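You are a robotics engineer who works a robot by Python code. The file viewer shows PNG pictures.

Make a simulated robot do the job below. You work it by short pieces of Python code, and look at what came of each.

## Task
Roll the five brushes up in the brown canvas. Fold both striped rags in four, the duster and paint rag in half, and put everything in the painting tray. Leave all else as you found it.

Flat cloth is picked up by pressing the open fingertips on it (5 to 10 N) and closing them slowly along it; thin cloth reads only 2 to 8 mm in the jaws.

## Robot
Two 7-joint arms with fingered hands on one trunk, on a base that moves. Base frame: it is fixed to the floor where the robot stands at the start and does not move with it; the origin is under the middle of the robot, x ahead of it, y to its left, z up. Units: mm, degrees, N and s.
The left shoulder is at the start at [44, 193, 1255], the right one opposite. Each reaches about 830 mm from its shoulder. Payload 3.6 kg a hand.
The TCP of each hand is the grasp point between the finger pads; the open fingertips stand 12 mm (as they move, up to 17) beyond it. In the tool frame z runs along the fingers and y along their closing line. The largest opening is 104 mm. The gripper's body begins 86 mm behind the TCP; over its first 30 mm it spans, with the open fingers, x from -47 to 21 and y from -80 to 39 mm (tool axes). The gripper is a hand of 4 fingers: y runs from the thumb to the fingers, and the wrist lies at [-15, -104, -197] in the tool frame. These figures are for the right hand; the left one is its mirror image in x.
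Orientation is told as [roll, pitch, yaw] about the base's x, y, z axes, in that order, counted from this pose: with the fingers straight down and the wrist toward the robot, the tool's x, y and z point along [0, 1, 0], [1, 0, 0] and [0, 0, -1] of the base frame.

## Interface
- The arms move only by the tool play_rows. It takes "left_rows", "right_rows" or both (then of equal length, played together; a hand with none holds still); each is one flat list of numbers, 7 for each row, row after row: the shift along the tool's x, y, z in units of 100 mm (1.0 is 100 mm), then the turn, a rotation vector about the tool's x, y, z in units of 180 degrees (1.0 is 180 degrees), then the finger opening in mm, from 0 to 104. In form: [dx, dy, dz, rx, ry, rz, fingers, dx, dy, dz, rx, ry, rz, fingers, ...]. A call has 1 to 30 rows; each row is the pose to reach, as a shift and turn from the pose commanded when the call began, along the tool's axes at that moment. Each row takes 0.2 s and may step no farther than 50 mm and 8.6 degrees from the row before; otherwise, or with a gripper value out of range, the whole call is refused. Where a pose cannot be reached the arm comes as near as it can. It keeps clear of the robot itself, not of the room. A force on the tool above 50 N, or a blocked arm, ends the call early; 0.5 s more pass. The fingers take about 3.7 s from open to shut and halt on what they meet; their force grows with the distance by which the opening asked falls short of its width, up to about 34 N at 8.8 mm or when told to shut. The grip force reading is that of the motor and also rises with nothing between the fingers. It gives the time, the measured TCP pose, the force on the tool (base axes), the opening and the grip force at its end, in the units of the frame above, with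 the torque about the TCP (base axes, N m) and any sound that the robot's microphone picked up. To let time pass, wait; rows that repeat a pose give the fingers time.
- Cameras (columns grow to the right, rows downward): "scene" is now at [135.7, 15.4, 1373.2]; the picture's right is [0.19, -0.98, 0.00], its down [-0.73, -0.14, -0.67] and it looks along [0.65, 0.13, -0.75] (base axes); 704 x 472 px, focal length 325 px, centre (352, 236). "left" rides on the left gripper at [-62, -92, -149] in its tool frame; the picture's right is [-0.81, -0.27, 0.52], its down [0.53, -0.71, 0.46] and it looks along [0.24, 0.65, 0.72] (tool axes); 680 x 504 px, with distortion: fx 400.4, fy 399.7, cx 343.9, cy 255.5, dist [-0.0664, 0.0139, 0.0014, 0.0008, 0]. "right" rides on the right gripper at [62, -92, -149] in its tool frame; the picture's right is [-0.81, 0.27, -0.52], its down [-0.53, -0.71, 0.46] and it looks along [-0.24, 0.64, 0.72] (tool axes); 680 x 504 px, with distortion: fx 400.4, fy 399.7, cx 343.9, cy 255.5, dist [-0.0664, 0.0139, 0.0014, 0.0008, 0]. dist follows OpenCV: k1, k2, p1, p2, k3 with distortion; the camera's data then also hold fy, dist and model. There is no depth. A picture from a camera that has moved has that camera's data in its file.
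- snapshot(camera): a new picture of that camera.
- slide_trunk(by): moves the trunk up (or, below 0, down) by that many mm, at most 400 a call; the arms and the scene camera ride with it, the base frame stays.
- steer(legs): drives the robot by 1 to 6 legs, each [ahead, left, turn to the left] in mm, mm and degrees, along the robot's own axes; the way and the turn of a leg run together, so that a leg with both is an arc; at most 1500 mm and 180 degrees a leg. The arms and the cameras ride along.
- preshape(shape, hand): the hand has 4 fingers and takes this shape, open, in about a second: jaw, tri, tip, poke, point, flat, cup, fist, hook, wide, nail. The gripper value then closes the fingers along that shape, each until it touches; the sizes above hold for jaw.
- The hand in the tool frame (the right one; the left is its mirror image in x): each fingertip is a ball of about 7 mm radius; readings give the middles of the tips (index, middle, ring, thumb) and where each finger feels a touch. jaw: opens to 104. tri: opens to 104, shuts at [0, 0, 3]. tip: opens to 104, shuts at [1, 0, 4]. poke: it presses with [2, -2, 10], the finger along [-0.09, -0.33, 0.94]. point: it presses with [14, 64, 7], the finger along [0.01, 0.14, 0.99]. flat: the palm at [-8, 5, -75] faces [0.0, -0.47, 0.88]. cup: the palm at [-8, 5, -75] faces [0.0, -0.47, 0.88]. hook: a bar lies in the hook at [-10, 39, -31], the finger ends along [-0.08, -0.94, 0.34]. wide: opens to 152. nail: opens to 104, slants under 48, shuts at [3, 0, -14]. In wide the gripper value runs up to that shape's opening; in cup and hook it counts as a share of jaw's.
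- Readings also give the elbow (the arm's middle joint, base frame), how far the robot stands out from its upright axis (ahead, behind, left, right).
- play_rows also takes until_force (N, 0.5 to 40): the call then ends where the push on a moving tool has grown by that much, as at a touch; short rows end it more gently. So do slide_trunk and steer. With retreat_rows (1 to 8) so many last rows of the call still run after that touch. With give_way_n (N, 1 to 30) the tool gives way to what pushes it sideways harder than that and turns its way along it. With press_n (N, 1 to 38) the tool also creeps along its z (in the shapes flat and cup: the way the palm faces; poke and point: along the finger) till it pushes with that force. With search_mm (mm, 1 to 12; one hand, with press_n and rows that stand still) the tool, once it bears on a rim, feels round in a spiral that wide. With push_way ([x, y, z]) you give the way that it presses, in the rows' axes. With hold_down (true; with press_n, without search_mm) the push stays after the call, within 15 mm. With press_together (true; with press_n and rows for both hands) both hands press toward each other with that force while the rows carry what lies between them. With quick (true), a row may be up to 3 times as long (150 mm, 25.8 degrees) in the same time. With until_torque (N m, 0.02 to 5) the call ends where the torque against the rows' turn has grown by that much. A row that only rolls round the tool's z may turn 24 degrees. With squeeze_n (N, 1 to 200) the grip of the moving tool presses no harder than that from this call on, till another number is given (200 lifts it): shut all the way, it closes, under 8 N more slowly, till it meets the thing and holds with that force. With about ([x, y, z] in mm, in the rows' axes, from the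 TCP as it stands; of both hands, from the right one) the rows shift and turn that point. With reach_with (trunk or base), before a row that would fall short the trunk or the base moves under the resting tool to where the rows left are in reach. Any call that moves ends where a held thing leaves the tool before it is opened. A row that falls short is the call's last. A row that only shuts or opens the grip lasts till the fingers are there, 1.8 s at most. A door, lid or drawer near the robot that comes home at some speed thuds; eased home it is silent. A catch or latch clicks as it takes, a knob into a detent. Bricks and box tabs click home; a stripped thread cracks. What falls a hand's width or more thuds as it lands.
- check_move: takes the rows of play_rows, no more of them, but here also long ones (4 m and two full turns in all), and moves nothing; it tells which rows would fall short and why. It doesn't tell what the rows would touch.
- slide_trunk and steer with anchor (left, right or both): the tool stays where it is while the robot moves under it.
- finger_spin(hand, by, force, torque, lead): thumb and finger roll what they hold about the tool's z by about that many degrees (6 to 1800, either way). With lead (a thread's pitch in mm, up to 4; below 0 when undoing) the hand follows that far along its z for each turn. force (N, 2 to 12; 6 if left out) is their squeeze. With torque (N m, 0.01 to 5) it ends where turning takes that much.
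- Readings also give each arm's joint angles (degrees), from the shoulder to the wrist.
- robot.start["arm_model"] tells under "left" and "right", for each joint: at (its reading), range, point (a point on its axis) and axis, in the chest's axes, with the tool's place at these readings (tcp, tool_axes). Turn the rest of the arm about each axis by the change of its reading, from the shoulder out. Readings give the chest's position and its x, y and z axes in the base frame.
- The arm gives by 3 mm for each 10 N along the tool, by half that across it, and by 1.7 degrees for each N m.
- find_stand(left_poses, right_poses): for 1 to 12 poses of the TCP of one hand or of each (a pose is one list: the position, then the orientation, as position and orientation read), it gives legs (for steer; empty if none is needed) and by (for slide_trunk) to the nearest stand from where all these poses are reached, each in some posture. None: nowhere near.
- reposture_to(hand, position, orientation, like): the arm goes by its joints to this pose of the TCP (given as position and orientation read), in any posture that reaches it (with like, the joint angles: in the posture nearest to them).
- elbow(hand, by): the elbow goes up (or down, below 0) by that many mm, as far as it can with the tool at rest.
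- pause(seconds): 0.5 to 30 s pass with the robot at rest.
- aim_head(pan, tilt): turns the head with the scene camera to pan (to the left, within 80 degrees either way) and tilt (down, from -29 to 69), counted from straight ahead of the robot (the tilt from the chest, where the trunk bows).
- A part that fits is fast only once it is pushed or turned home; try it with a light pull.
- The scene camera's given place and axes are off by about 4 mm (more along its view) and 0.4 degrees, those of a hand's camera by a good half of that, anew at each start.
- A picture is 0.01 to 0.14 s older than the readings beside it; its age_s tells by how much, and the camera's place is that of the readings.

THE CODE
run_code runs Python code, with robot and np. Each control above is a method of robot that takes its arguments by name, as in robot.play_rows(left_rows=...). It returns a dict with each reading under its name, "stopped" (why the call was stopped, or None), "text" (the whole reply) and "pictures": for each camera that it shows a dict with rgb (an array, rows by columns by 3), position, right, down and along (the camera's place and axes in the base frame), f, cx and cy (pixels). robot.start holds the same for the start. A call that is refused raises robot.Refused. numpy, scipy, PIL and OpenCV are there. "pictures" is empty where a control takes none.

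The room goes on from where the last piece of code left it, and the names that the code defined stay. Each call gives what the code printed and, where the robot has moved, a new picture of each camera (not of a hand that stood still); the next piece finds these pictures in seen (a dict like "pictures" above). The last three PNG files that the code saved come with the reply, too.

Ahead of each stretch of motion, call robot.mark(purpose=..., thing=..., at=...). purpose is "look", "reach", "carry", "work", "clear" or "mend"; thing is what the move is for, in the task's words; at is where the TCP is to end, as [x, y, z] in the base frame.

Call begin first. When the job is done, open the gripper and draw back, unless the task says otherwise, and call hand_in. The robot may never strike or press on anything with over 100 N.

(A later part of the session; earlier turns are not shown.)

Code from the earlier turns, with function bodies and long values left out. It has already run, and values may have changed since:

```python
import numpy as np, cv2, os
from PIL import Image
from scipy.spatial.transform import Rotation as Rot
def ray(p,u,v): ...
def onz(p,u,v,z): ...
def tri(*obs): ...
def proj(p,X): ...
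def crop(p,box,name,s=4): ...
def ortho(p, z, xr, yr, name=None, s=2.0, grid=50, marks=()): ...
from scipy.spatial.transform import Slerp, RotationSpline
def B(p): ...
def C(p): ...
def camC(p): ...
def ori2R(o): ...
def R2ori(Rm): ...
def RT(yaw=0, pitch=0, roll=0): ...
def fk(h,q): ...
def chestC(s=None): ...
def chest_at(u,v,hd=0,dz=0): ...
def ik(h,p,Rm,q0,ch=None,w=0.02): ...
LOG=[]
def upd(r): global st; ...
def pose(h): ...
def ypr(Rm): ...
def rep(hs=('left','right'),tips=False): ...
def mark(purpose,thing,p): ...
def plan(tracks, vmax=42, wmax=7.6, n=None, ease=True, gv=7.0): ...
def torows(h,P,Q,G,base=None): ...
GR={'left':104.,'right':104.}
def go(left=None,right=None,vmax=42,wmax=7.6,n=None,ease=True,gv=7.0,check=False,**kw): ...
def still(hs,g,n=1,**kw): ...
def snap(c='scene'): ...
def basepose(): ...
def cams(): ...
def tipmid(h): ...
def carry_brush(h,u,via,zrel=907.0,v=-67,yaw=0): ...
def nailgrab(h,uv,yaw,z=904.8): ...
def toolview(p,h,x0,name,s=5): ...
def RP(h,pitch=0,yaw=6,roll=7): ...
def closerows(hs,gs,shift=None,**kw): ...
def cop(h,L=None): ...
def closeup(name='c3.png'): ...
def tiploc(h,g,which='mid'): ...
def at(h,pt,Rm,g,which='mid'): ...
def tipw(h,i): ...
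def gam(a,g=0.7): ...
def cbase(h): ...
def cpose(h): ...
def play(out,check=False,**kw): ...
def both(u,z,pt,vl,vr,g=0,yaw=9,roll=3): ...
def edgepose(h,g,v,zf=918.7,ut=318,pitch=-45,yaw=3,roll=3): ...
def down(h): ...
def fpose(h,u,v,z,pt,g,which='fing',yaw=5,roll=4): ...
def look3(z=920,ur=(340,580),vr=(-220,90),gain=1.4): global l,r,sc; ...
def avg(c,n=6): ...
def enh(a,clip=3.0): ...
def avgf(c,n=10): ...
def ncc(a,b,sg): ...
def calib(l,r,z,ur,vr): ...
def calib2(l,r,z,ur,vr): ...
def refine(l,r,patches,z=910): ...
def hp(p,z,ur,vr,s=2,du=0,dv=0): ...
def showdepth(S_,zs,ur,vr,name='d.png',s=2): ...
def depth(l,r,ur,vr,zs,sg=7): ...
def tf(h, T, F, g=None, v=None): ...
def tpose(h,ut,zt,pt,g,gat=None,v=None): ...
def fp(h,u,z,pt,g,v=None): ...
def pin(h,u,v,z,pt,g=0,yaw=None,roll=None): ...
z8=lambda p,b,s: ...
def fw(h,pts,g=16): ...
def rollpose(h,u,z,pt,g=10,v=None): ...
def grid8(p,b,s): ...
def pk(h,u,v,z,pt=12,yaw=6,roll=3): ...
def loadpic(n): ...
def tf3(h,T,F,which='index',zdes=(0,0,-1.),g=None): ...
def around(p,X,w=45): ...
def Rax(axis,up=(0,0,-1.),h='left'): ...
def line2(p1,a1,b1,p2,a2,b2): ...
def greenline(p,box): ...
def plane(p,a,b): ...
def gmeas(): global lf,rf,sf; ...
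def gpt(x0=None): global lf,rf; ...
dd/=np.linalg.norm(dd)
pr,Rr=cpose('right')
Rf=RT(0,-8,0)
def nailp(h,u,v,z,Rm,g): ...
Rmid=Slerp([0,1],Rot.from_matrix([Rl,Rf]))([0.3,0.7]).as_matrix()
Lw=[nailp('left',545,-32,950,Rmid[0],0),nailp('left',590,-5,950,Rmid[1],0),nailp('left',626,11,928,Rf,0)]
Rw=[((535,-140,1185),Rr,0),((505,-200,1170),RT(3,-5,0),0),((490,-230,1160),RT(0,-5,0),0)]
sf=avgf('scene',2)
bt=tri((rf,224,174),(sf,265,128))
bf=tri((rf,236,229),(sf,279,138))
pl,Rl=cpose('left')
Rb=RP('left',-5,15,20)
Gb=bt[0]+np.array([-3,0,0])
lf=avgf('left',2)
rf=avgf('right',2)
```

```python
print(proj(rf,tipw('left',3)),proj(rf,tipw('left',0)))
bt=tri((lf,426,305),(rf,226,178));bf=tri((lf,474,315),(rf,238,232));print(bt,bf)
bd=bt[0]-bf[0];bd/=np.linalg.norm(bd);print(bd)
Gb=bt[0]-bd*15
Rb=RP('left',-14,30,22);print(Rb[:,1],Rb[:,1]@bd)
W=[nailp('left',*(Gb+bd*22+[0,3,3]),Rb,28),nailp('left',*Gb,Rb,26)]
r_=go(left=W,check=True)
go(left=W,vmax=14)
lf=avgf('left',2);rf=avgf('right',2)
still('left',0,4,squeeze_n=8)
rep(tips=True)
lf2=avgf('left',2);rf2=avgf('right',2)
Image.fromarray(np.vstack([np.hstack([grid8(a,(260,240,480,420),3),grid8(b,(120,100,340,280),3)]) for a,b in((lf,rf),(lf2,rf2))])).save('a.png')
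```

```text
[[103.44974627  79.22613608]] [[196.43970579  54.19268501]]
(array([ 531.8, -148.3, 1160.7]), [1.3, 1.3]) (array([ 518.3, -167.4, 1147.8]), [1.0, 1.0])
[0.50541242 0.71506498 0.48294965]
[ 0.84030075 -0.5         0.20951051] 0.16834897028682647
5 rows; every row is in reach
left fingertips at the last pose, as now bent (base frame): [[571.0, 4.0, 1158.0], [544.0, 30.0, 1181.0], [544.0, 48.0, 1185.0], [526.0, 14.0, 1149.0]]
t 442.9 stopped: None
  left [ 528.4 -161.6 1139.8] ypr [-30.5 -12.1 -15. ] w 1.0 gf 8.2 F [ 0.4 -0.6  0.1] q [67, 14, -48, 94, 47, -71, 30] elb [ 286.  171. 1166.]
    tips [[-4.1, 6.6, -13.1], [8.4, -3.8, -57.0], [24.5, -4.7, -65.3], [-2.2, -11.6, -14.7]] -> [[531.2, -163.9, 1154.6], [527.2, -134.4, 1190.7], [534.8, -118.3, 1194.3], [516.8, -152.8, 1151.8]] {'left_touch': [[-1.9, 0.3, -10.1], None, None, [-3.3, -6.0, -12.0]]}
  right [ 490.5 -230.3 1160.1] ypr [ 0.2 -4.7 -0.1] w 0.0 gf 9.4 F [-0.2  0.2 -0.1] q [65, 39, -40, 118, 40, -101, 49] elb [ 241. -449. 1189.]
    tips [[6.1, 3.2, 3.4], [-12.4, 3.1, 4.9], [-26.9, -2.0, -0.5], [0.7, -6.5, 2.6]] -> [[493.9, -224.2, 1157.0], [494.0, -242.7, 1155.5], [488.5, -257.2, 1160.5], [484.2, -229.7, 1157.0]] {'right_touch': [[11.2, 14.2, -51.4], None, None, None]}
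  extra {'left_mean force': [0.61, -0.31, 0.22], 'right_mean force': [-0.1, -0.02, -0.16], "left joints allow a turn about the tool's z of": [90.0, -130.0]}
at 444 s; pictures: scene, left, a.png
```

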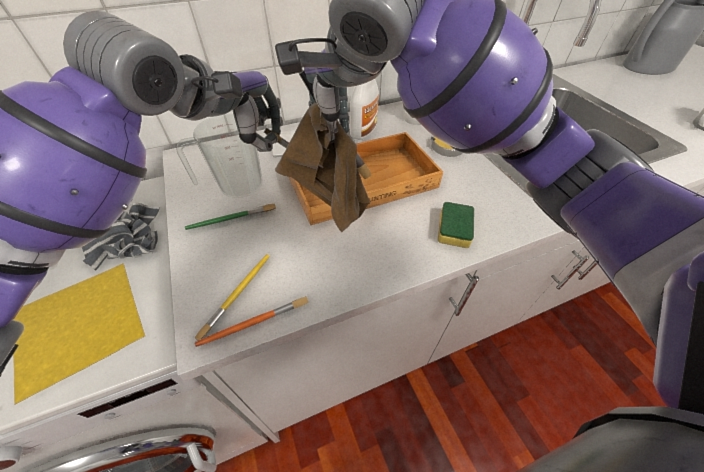

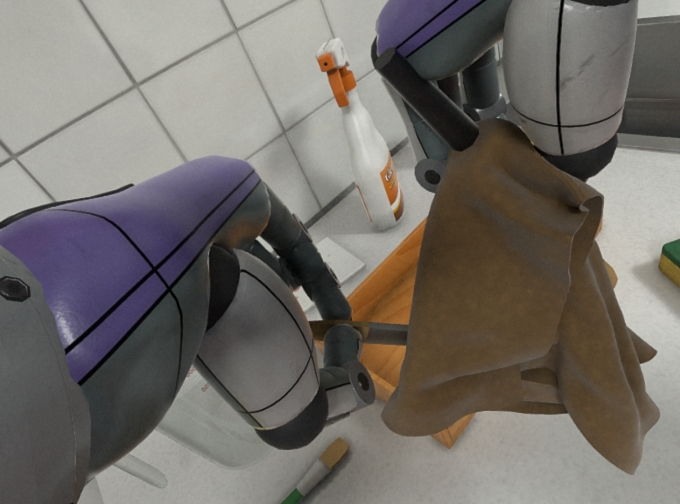

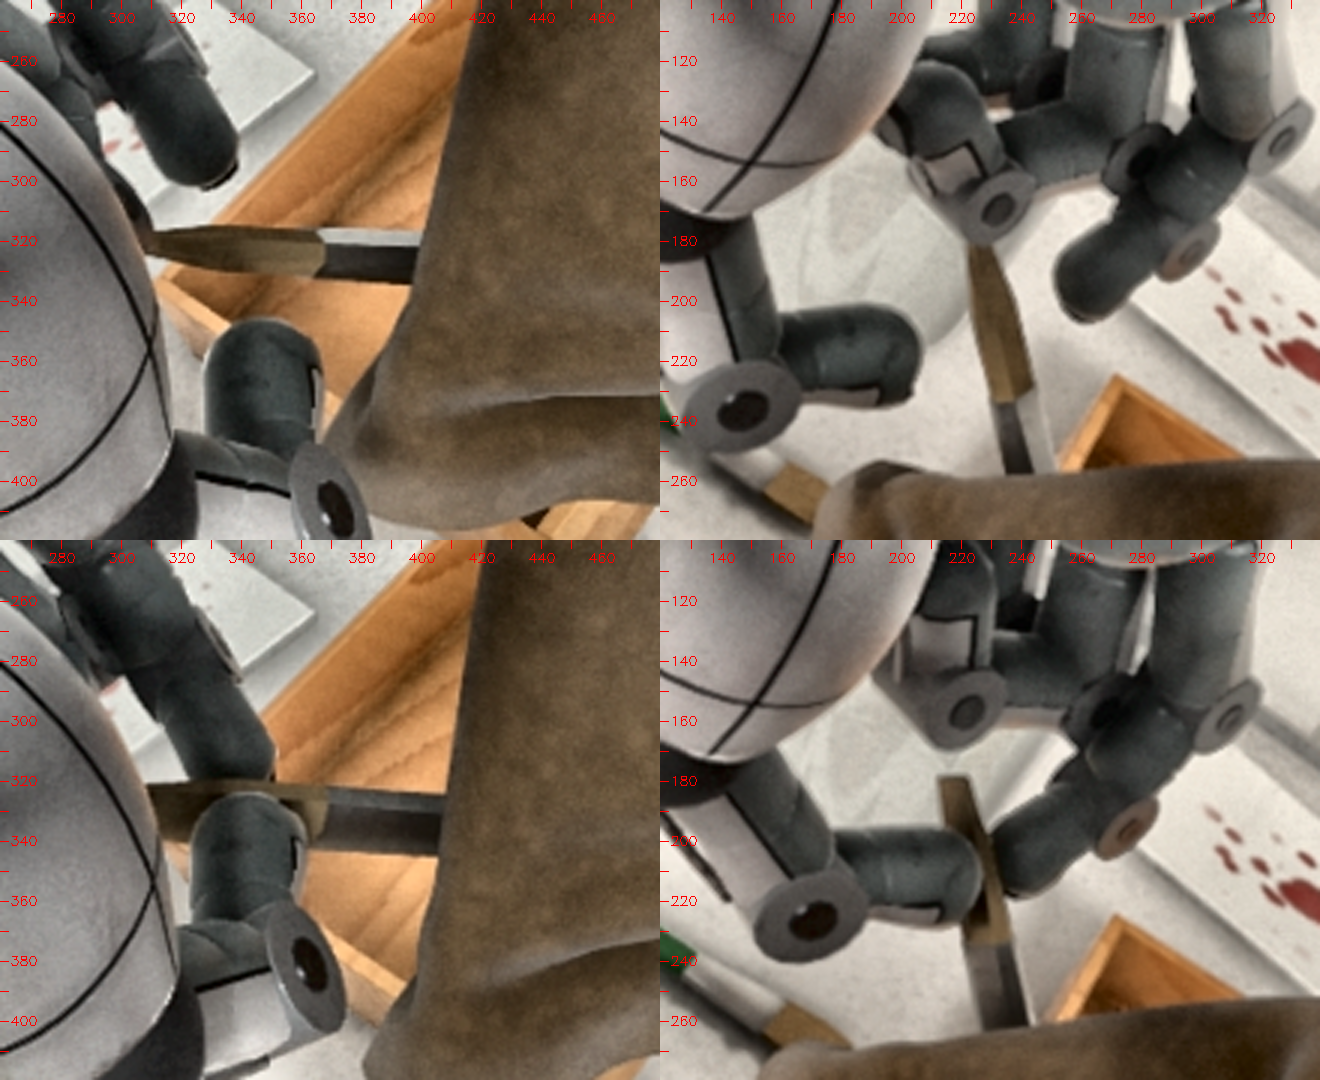

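```python
pl,Rl=cpose('left');pr,Rr=cpose('right')
bd2=np.array([0.46,0.75,0.47]);bd2/=np.linalg.norm(bd2)
mark('mend','blue brush',pl+bd2*95)
go(left=[(pl+bd2*95,Rl,0)],right=[(pr-bd2*105,Rr,0)],vmax=9)
rep(tips=True)
lf=avgf('left',2);rf=avgf('right',2)
```

```text
t 447.0 stopped: None
  left [ 572.   -90.3 1184.4] ypr [-30.5 -12.1 -15. ] w 0.0 gf 7.4 F [ 0.6 -0.4  0. ] q [73, 19, -42, 86, 58, -72, 19] elb [ 294.  200. 1199.]
    tips [[-4.1, 5.4, -13.0], [8.3, -3.4, -57.5], [25.9, -4.1, -65.5], [-1.4, -11.9, -15.3]] -> [[573.8, -92.0, 1198.8], [571.1, -63.2, 1235.9], [579.7, -46.1, 1238.8], [560.6, -80.5, 1196.7]] {'left_touch': [[0.4, -1.3, -8.1], None, None, [1.4, -7.5, -7.9]]}
  right [ 442.3 -309.1 1110.9] ypr [ 0.2 -4.8 -0. ] w 0.0 gf 10.5 F [-0.  -0.1  0. ] q [47, 58, -31, 129, 44, -88, 48] elb [ 147. -525. 1184.]
    tips [[5.8, 3.3, 3.5], [-11.1, 3.9, 5.2], [-27.8, 0.1, 0.3], [-1.0, -7.8, 2.8]] -> [[445.8, -303.3, 1107.7], [446.6, -320.2, 1106.0], [442.5, -336.9, 1110.6], [434.7, -310.1, 1107.5]] {'right_touch': [[6.7, 9.7, -46.1], None, None, None]}
  extra {"left joints allow a turn about the tool's z of": [70.0, -120.0], "right joints allow a turn about the tool's z of": [110.0, -220.0]}
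at 448 s; pictures: scene, right, left
```

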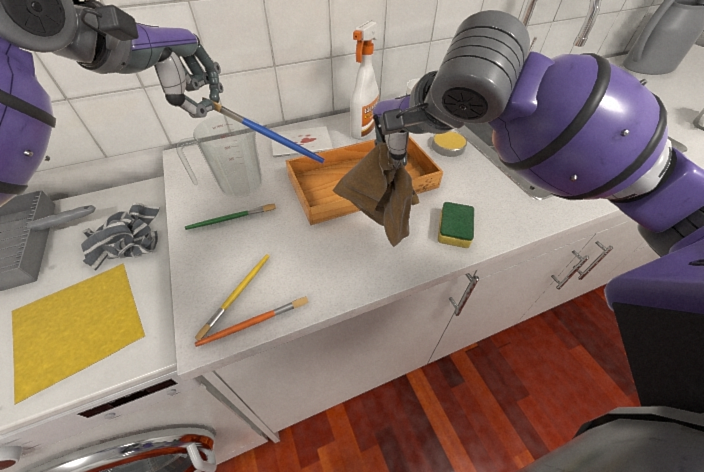

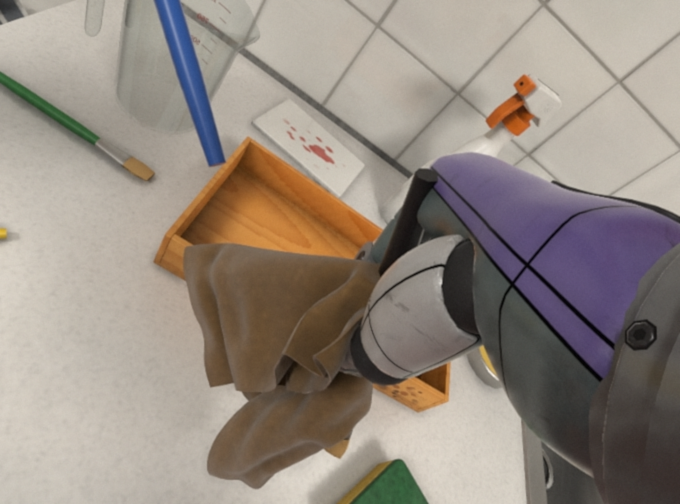

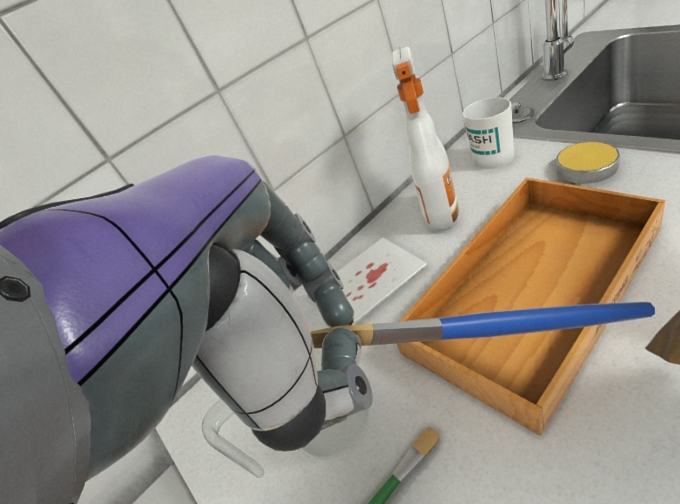

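```python
he=tri((lf,652,310),(rf,215,162));pl,Rl=pose('left');gp=pl+Rl@np.array([0,-4,-9.])
dloc=Rl.T@(he[0]-gp);print(he,dloc.round(1),np.linalg.norm(dloc))
dloc/=np.linalg.norm(dloc)
# final: brush along -v, dipping 12 deg, closing line as level as may be
def Rfor(dloc,dw,ydes):
    def fr(a,y):
        a=a/np.linalg.norm(a);y=np.array(y,float);y=y-a*(y@a);y/=np.linalg.norm(y);return np.stack([a,y,np.cross(a,y)],1)
    return fr(np.array(dw,float),ydes)@fr(dloc,(0,1.,0)).T
Rf=Rfor(dloc,(0,-np.cos(np.radians(12)),-np.sin(np.radians(12))),(1,0,0.05));print(ypr(Rf))
W=[((572,-40,1130),Slerp([0,1],Rot.from_matrix([Rl,Rf]))(0.45).as_matrix(),0),((586,20,1020),Rf,0),(np.array([588,25,960.])-Rf@np.array([0,-4,-9.]),Rf,0)]
mark('mend','blue brush',(588,25,912))
go(left=W,vmax=26)
rep(['left'],tips=True)
```

```text
(array([ 485.9, -218.6, 1114. ]), [1.2, 1.2]) [-131.7  -19.6  113.6] 175.0085920482629
[  5.7  -4.1 -29.1]
t 450.8 stopped: None
  left [592.7  20.4 952.7] ypr [  5.7  -4.1 -29.1] w 0.0 gf 7.9 F [ 0.7 -0.4  0.2] q [45, 26, -37, 81, 38, -49, 44] elb [ 202.  236. 1091.]
    tips [[-4.1, 5.4, -13.0], [8.3, -3.4, -57.5], [25.9, -4.1, -65.5], [-3.0, -13.1, -15.3]] -> [[596.8, 23.5, 966.4], [582.5, 54.8, 998.5], [580.0, 73.9, 996.9], [578.1, 23.8, 966.6]] {'left_touch': [[0.6, -0.9, -7.4], None, None, [0.8, -7.5, -7.4]]}
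  extra {"left joints allow a turn about the tool's z of": [70.0, -100.0]}
at 451 s; pictures: scene, left
```

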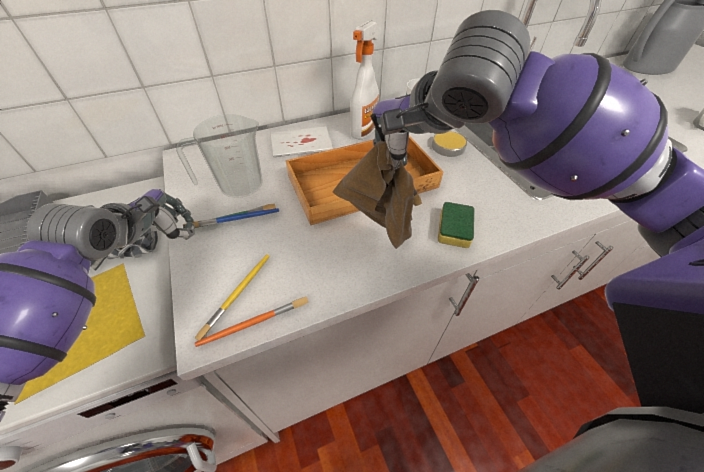

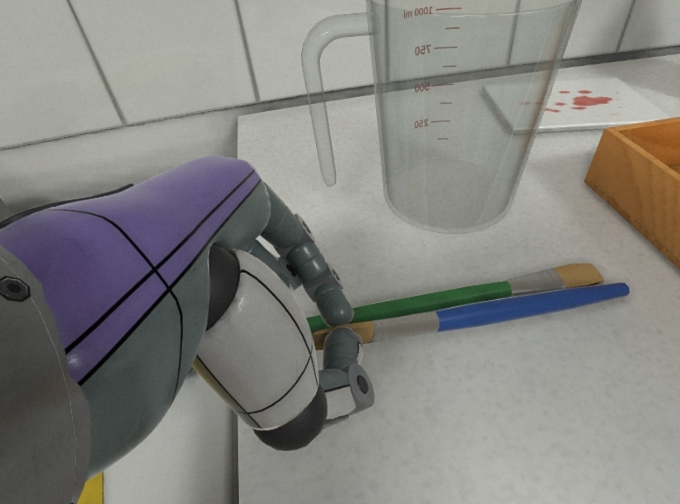

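```python
pl,Rl=cpose('left');R2=RT(2,-4,-30)
Pf=np.array([588,28,919.])-R2@np.array([0,-4,-9.])
go(left=[(Pf,R2,0)],vmax=10,until_force=2.5)
rep(['left'])
pl,Rl=cpose('left')
go(left=[(pl,Rl,16)],gv=8,ease=False);still('left',None,1)
mark('mend','black brush',(520,0,1000))
go(left=[(pl+[-2,6,30],Rl,20),((520,0,1000),RT(-25,-25,-25),26)],vmax=30)
lf=avgf('left',3);rf=avgf('right',3);sf=avgf('scene',3)
Image.fromarray(np.hstack([grid8(rf,(180,330,420,504),4),grid8(sf,(325,130,445,250),5.8)])).save('a.png')
```

```text
t 456.1 stopped: None
  left [593.1  24.7 911.4] ypr [  2.1  -4.1 -30. ] w 0.3 gf 8.1 F [ 0.6 -0.5  0.3] q [44, 25, -39, 72, 46, -41, 32] elb [ 202.  232. 1088.]
  extra {"left joints allow a turn about the tool's z of": [10.0, -100.0]}
at 462 s; pictures: scene, left, a.png
```

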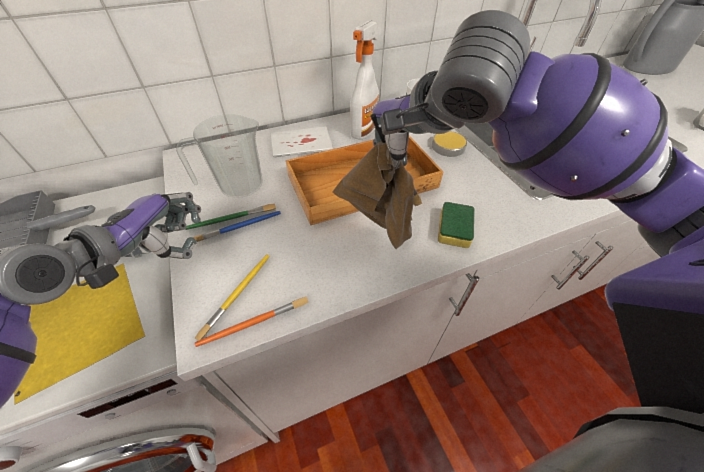

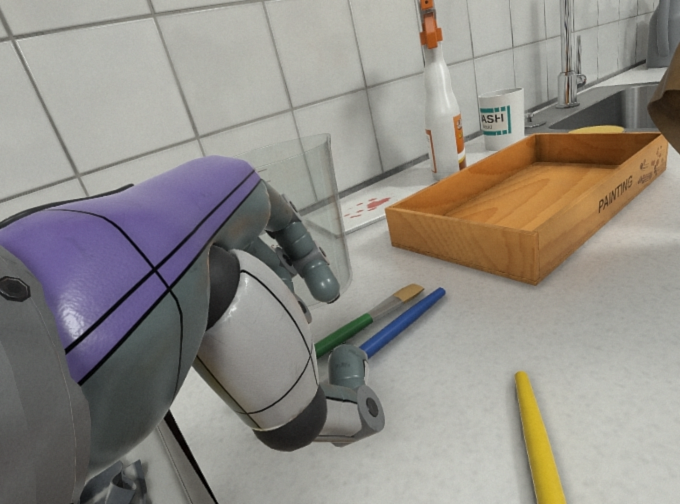

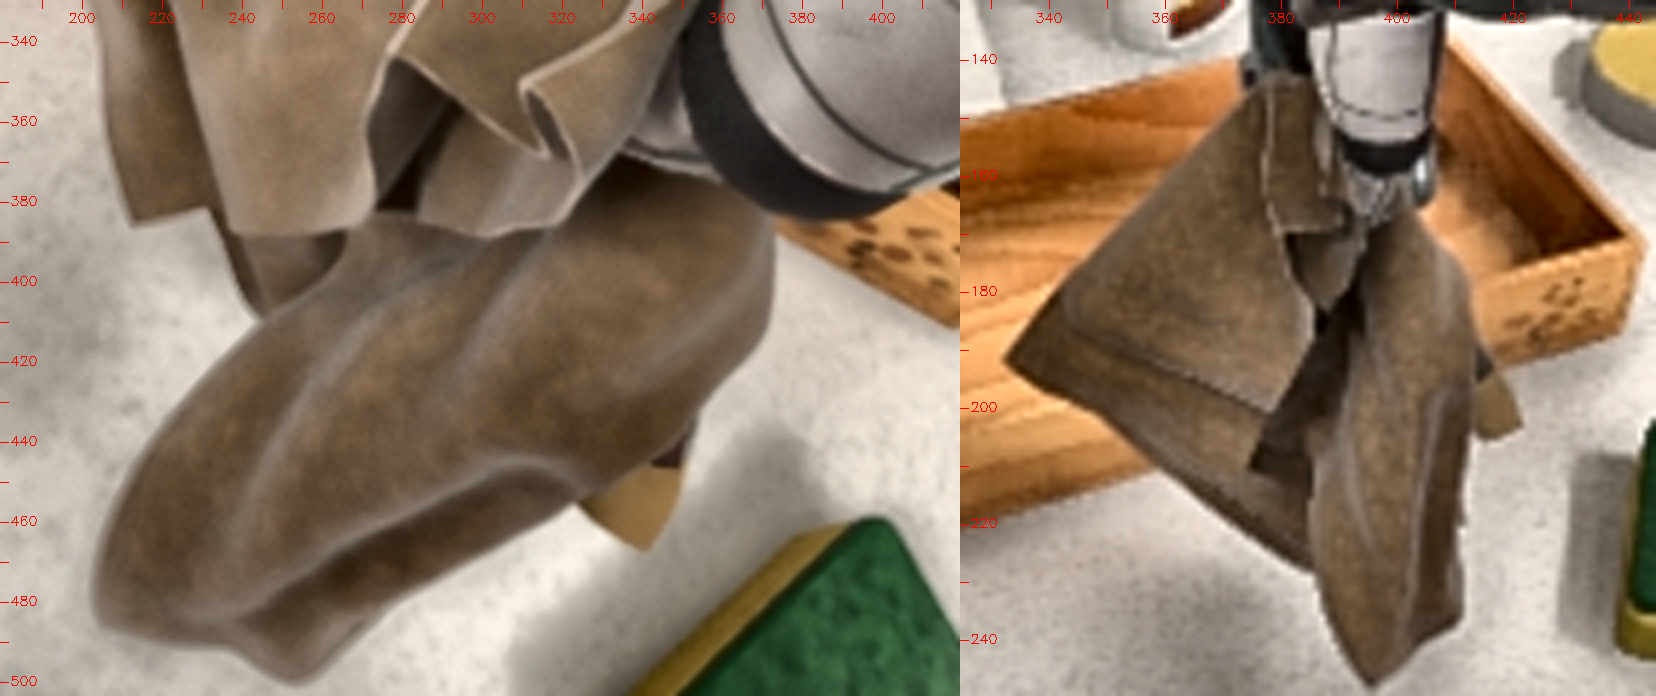

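```python
kt=tri((rf,335,461),(sf,418,204));pr,Rr=pose('right');print(kt,(Rr.T@(kt[0]-pr)).round(1));kloc=Rr.T@(kt[0]-pr)
W=[((440,-280,1105),RT(45,-3,0),0),((440,-240,1100),RT(95,0,0),0),((440,-210,1100),RT(145,0,0),0)]
r_=go(right=W,check=True)
print(W[-1][0]+W[-1][1]@kloc)
```

```text
(array([ 418.8, -364.1, 1031. ]), [0.5, 0.5]) [-54.8 -30.   77.6]
21 rows; every row is in reach
right fingertips at the last pose, as now bent (base frame): [[478.0, -72.0, 1096.0], [484.0, -54.0, 1095.0], [491.0, -41.0, 1101.0], [491.0, -68.0, 1097.0]]
[ 496.02499797 -182.30738257 1022.40250198]
at 465 s; pictures: scene
```

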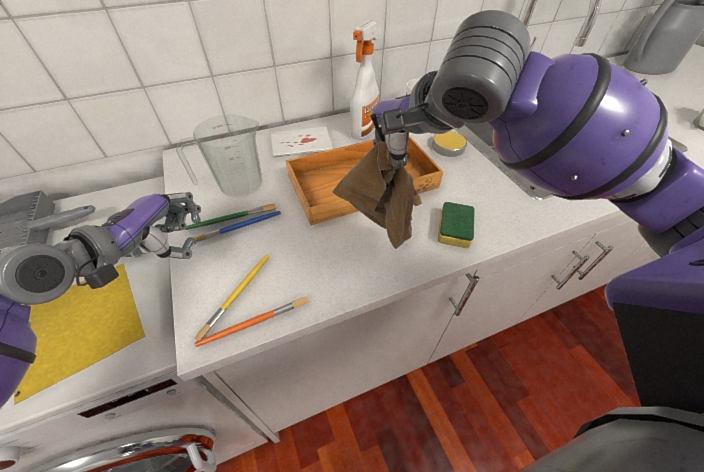

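```python
W=[((455,-290,1108),RT(-40,-3,0),0),((475,-265,1105),RT(-85,0,0),0)]
kp=np.array(W[-1][0])+W[-1][1]@kloc;print(kp)
Rn=RT(-35,-20,-35)
WL=[((480,-50,1010),RT(-30,-22,-30),26),nailp('left',kp[0]-12,kp[1]+75,kp[2]-5,Rn,28)]
r_=go(right=W,left=WL,check=True)
if 'every row' in r_['text']:
    mark('mend','black brush',kp)
    go(right=W,left=WL,vmax=25,wmax=7)
    rep(tips=False)
    lf=avgf('left',2);rf=avgf('right',2);sf=avgf('scene',2)
```

```text
[ 417.77404978 -239.88283299 1027.40250198]
13 rows; every row is in reach
left fingertips at the last pose, as now bent (base frame): [[456.0, -40.0, 1030.0], [436.0, -4.0, 1041.0], [439.0, 14.0, 1038.0], [419.0, -27.0, 1016.0]]
right fingertips at the last pose, as now bent (base frame): [[541.0, -108.0, 1101.0], [523.0, -116.0, 1100.0], [508.0, -119.0, 1106.0], [529.0, -101.0, 1102.0]]
t 471.4 stopped: None
  left [ 406.9 -172.8 1011.4] ypr [-34.7 -19.8 -35.2] w 26.9 gf 0.1 F [0.9 0.1 0. ] q [37, 26, -48, 107, 56, -42, 18] elb [ 169.  230. 1062.]
  right [ 474.5 -265.5 1105.3] ypr [-84.9   0.    0.1] w 0.0 gf 10.5 F [-0.2  0.2 -0.3] q [104, 31, -98, 95, 74, -115, 145] elb [ 296. -406. 1330.]
  extra {"left joints allow a turn about the tool's z of": [170.0, -130.0], "right joints allow a turn about the tool's z of": [40.0, -290.0]}
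at 473 s; pictures: scene, right, left
```

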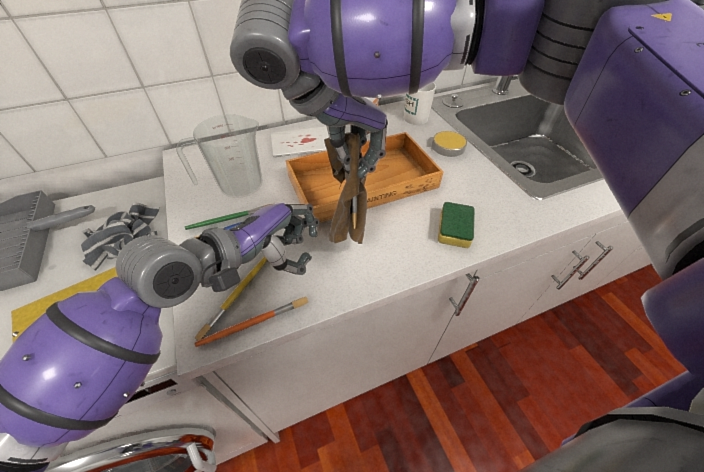

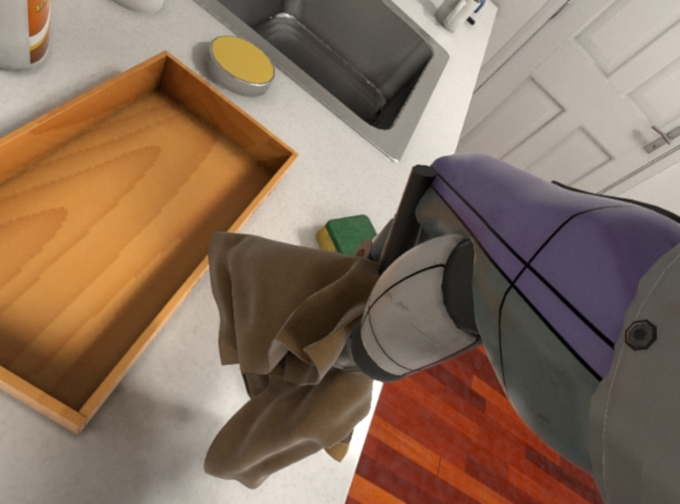

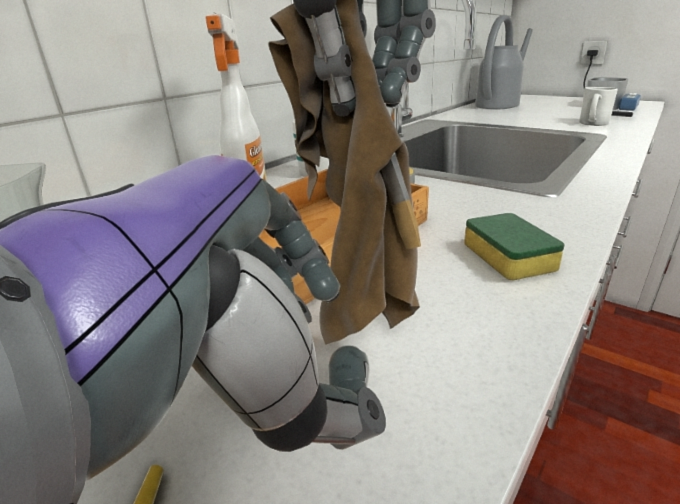

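```python
Image.fromarray(np.hstack([grid8(lf,(340,110,460,290),5),grid8(sf,(325,170,385,260),10)])).save('a.png')
kt=tri((lf,412,245),(sf,354,228));kf=tri((lf,402,202),(sf,354,212));print(kt,kf,tri((lf,412,245),(rf,334,458)))
print(pose('left')[1].round(2))
```

```text
(array([ 414.1, -242.2, 1023.9]), [0.3, 0.3]) (array([ 425.6, -247.5, 1046.8]), [1.6, 1.6]) (array([ 415. , -243.6, 1022.6]), [0.4, 0.4])
[[ 0.63  0.77 -0.1 ]
 [ 0.56 -0.54 -0.63]
 [-0.54  0.34 -0.77]]
at 473 s; pictures: a.png
```

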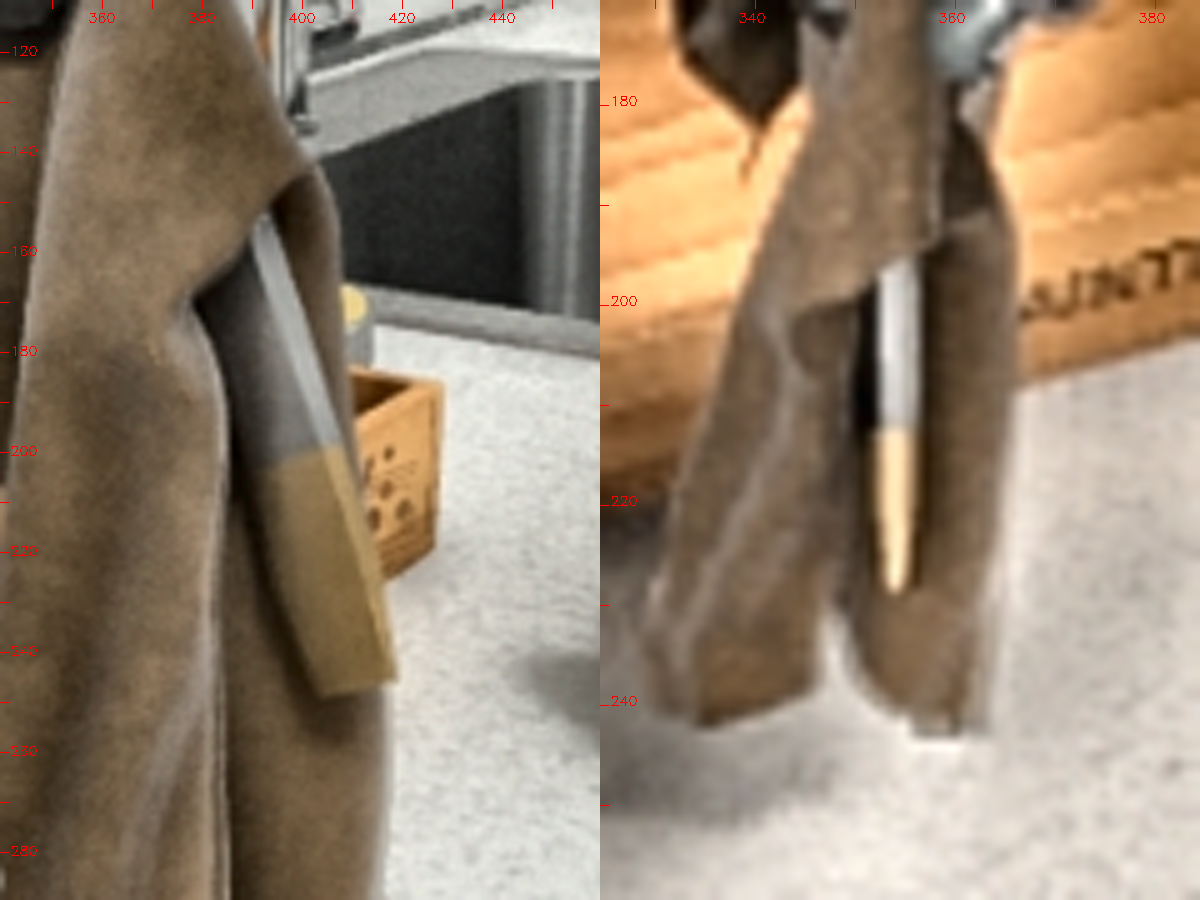

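```python
kt=np.array([414.5,-243,1023.]);kd=np.array([0.52,-0.21,0.83]);kd/=np.linalg.norm(kd)
Gk=kt+kd*13
def Ryz(y,z):
    y=np.array(y,float);y/=np.linalg.norm(y);z=np.array(z,float);z=z-y*(z@y);z/=np.linalg.norm(z);return np.stack([np.cross(y,z),y,z],1)
for nm,Rk in (('A',Ryz((-0.2,-0.97,-0.1),(0.65,-0.15,-0.75))),('B',Ryz((0.0,-0.97,-0.2),(0.6,-0.0,-0.8))),('C',Ryz((0.6,0.78,-0.1),(0.6,-0.55,-0.58)))):
    print(nm,ypr(Rk),Rk[:,1]@kd);go(left=[nailp('left',*(Gk-Rk[:,2]*30),Rk,26),nailp('left',*Gk,Rk,24)],check=True)
```

```text
A [-101.7    5.8   41.8] 0.016748060019755113
15 rows; every row is in reach
left fingertips at the last pose, as now bent (base frame): [[478.0, -128.0, 1031.0], [462.0, -108.0, 1065.0], [468.0, -106.0, 1084.0], [473.0, -87.0, 1036.0]]
B [-90.   11.7  37.4] 0.03800072956518459
15 rows; every row is in reach
left fingertips at the last pose, as now bent (base frame): [[482.0, -127.0, 1029.0], [466.0, -113.0, 1066.0], [474.0, -111.0, 1084.0], [469.0, -88.0, 1038.0]]
C [ 52.4   5.8 -54.2] 0.06580400480013962
14 rows; every row is in reach
left fingertips at the last pose, as now bent (base frame): [[483.0, -86.0, 1031.0], [444.0, -97.0, 1044.0], [426.0, -94.0, 1036.0], [468.0, -125.0, 1036.0]]
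at 473 s; pictures: scene
```

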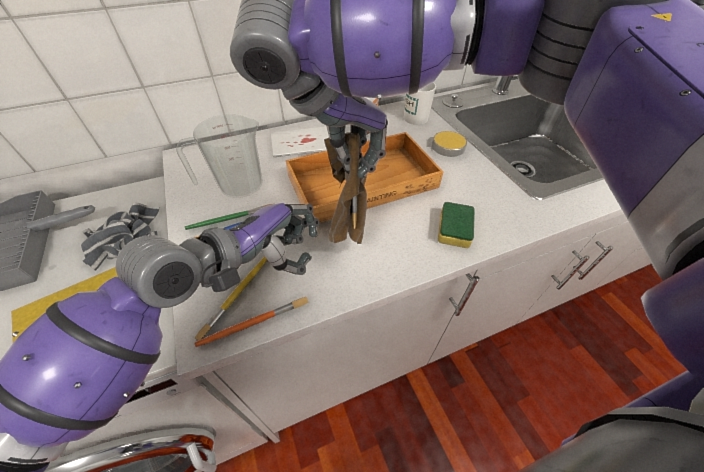

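```python
Rk=Ryz((-0.2,-0.97,-0.1),(0.70,-0.15,-0.70))
Gk=kt+kd*13-Rk[:,2]*(-1.0)
mark('mend','black brush',Gk)
Rh=Slerp([0,1],Rot.from_matrix([pose('left')[1],Rk]))(0.6).as_matrix()
go(left=[nailp('left',385,-205,1050,Rh,24),nailp('left',*(Gk-Rk[:,2]*32),Rk,24),nailp('left',*Gk,Rk,22)],vmax=16)
rep(['left'],tips=True)
lf=avgf('left',2);rf=avgf('right',2);sf=avgf('scene',2)
Image.fromarray(np.hstack([grid8(lf,(260,240,440,420),4),grid8(rf,(260,354,410,504),4.8)])).save('a.png')
```

```text
t 476.6 stopped: None
  left [ 433.5 -249.1 1025.7] ypr [-101.7    5.5   45.8] w 22.0 gf 0.1 F [ 0.1 -0.8  0.7] q [66, 11, -80, 104, 30, -56, -26] elb [ 280.  149. 1148.]
    tips [[-2.9, 18.2, -12.4], [8.6, -4.1, -47.8], [24.6, -7.9, -56.1], [-2.8, -19.4, -14.6]] -> [[419.0, -265.2, 1030.5], [405.9, -243.1, 1065.4], [411.4, -242.0, 1082.9], [425.1, -228.4, 1035.7]] {'left_touch': [None, [10.6, -0.6, -24.4], None, None]}
  extra {"left joints allow a turn about the tool's z of": [50.0, -70.0]}
at 478 s; pictures: scene, left, a.png
```

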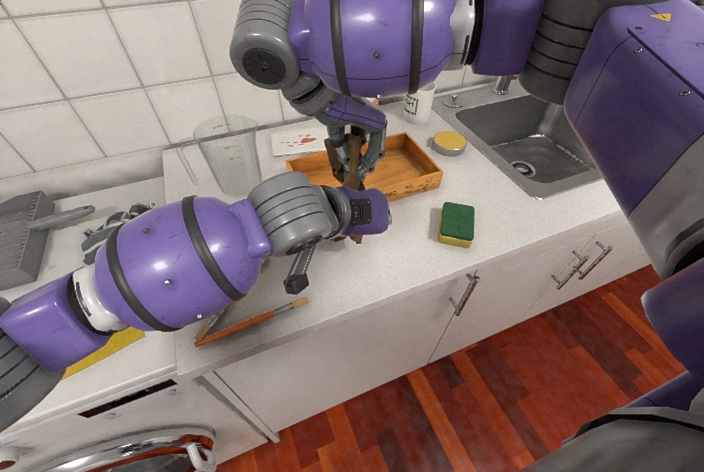

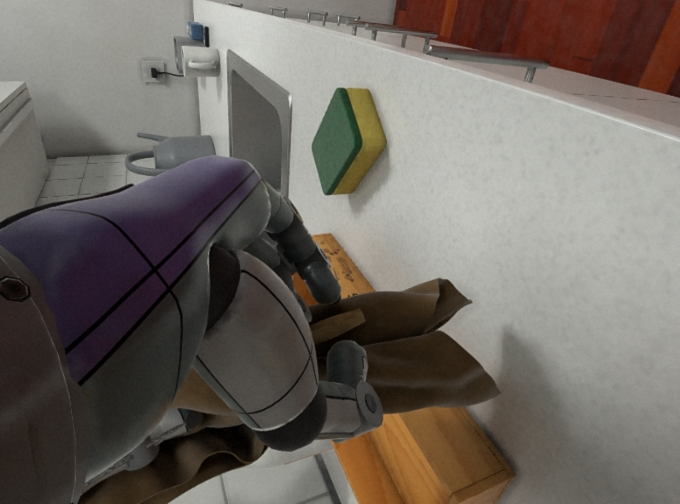

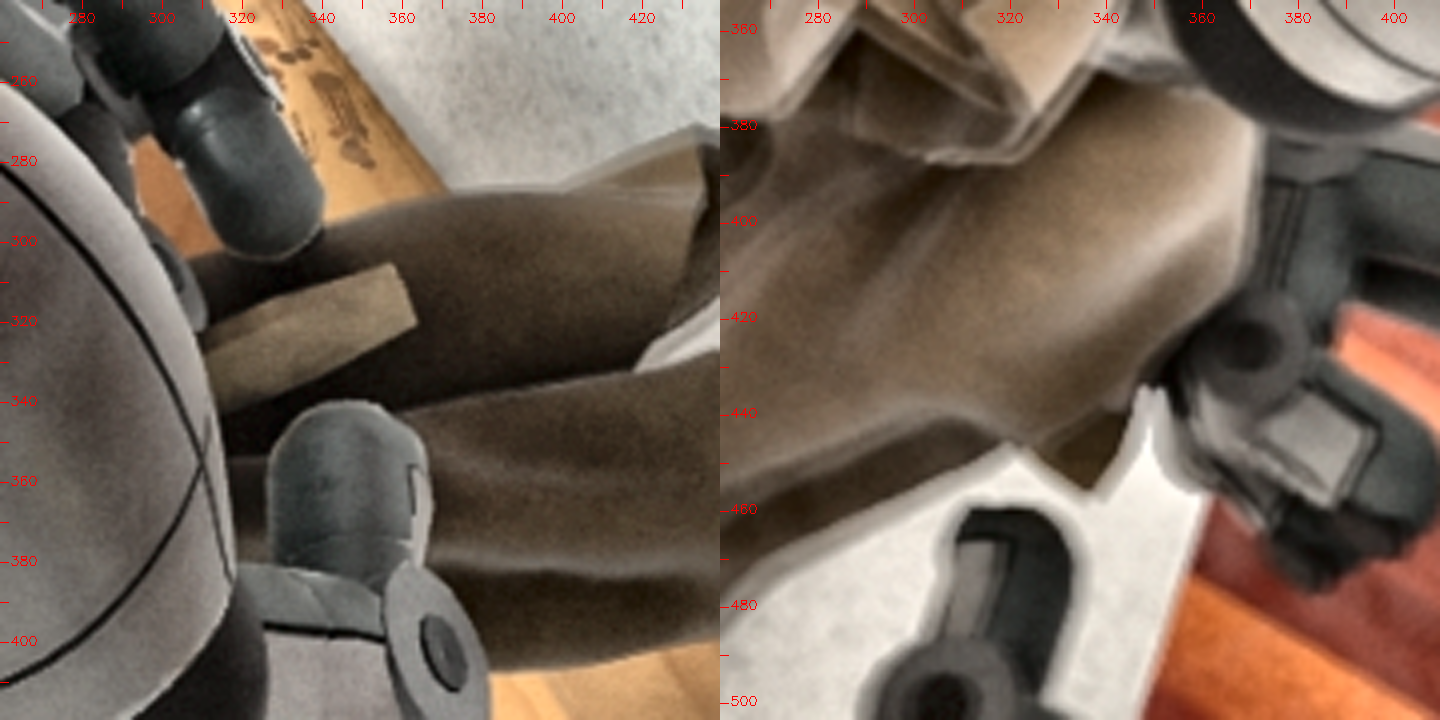

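```python
still('left',0,4,squeeze_n=8)
rep(['left'],tips=True)
if LOG[-1].get('left_touch') and LOG[-1]['left_touch'][0] and LOG[-1]['left_touch'][3]:
    pl,Rl=cpose('left');pr,Rr=cpose('right')
    mark('mend','black brush',pl-kd*15)
    go(left=[(pl-kd*15,Rl,0)],right=[(pr+kd*20,Rr,0)],vmax=4,until_force=4)
    rep(tips=True)
lf=avgf('left',2);rf=avgf('right',2);sf=avgf('scene',2)
```

```text
t 483.3 stopped: None
  left [ 433.9 -248.9 1025.6] ypr [-101.6    5.5   45.8] w 5.6 gf 4.6 F [ 0.9 -0.5  0.1] q [66, 11, -80, 104, 30, -56, -26] elb [ 280.  149. 1148.]
    tips [[-3.7, 9.4, -15.6], [9.5, -3.0, -57.4], [24.9, -5.0, -64.9], [-3.1, -7.6, -16.3]] -> [[418.3, -256.1, 1032.9], [399.7, -243.4, 1072.5], [405.1, -244.1, 1088.9], [421.6, -239.6, 1035.4]] {'left_touch': [[-2.7, 4.8, -15.1], None, None, [-1.7, -2.5, -14.9]]}
  extra {'left_mean force': [0.3, -0.31, 0.51], 'right_mean force': [0.82, 0.47, -0.68], "left joints allow a turn about the tool's z of": [50.0, -70.0]}
STOPPED stopped in row 6 (left hand): the held thing left the tool; the commanded pose is now the measured one
t 484.9 stopped: stopped in row 6 (left hand): the held thing left the tool; the commanded pose is now the measured one
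  left [ 427.4 -245.8 1015. ] ypr [-101.6    5.5   45.9] w 0.0 gf 2.3 F [1.6 0.  0.2] q [66, 12, -81, 104, 28, -55, -25] elb [ 277.  154. 1145.]
    tips [[-3.8, 7.1, -13.1], [8.3, -4.7, -48.3], [25.4, -8.6, -56.0], [-2.2, -5.6, -14.1]] -> [[414.1, -250.9, 1020.7], [399.3, -239.1, 1054.8], [405.9, -238.2, 1072.8], [417.0, -238.7, 1023.7]] {}
  right [ 483.8 -268.5 1119.3] ypr [-84.8   0.    0.1] w 0.0 gf 10.5 F [-0.3  0.2  0.5] q [112, 29, -108, 93, 80, -109, 144] elb [ 294. -398. 1368.]
    tips [[8.5, 2.3, 3.5], [-11.0, 3.1, 4.9], [-27.4, 0.2, -0.1], [-1.0, -8.7, 5.0]] -> [[492.5, -270.0, 1115.8], [473.1, -272.6, 1114.4], [456.5, -271.2, 1119.4], [482.0, -259.9, 1114.3]] {'right_touch': [None, [-14.5, -2.1, 3.7], [-22.8, -4.1, 2.2], [-5.0, -7.7, -18.4]]}
  extra {"left joints allow a turn about the tool's z of": [120.0, -70.0], "right joints allow a turn about the tool's z of": [60.0, -290.0], 'stopped in row 6 (left hand)': 'the held thing left the tool; the commanded pose is now the measured one'}
at 486 s; pictures: scene, right, left
```

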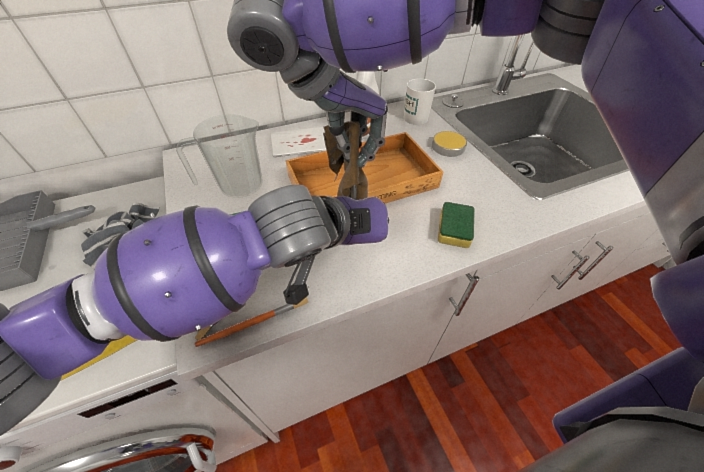

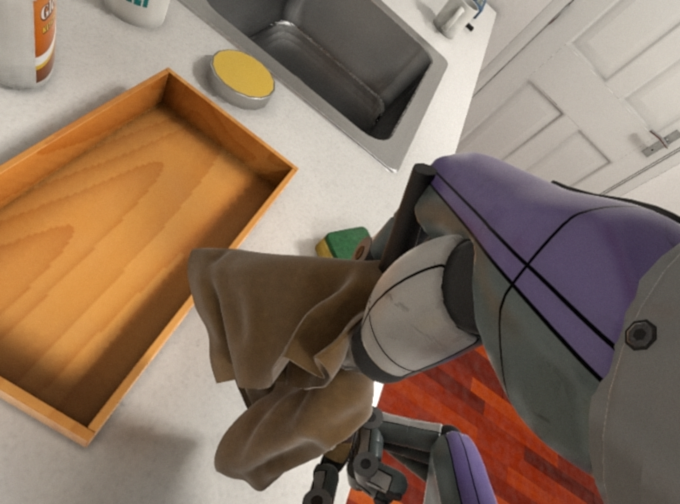

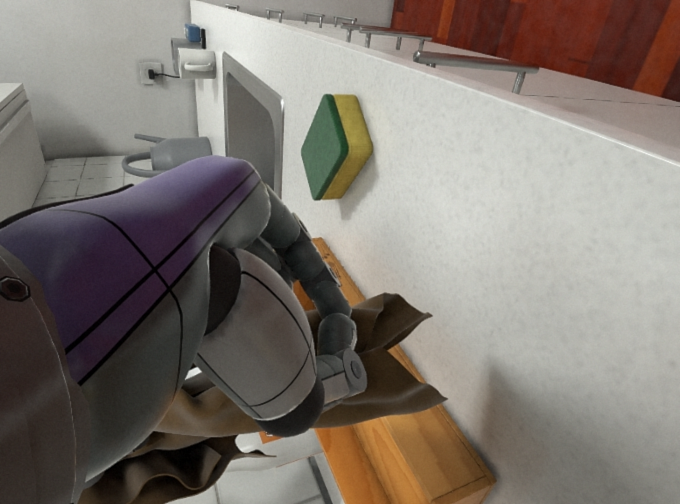

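```python
GR['left']=0.
pl,Rl=cpose('left')
go(left=[(pl,Rl,16),(pl+kd*24-Rl[:,2]*2,Rl,18)],gv=8,vmax=10)
rep(['left'],tips=True)
lf=avgf('left',2);rf=avgf('right',2)
Image.fromarray(np.hstack([grid8(lf,(260,240,440,420),4),grid8(rf,(260,354,410,504),4.8)])).save('a.png')
```

```text
t 491.4 stopped: None
  left [ 438.  -250.3 1036.6] ypr [-101.6    5.5   45.9] w 18.2 gf 0.1 F [ 0.5 -0.5  0.4] q [69, 11, -80, 103, 32, -56, -26] elb [ 286.  148. 1159.]
    tips [[-3.4, 17.3, -14.2], [8.0, -3.3, -46.6], [24.4, -6.9, -55.9], [-1.9, -15.9, -15.0]] -> [[422.1, -265.4, 1042.3], [410.6, -245.1, 1074.9], [415.6, -244.2, 1093.4], [429.2, -233.2, 1047.2]] {'left_touch': [None, [12.3, 7.6, -23.0], None, None]}
  extra {"left joints allow a turn about the tool's z of": [60.0, -70.0]}
at 492 s; pictures: scene, left, a.png
```

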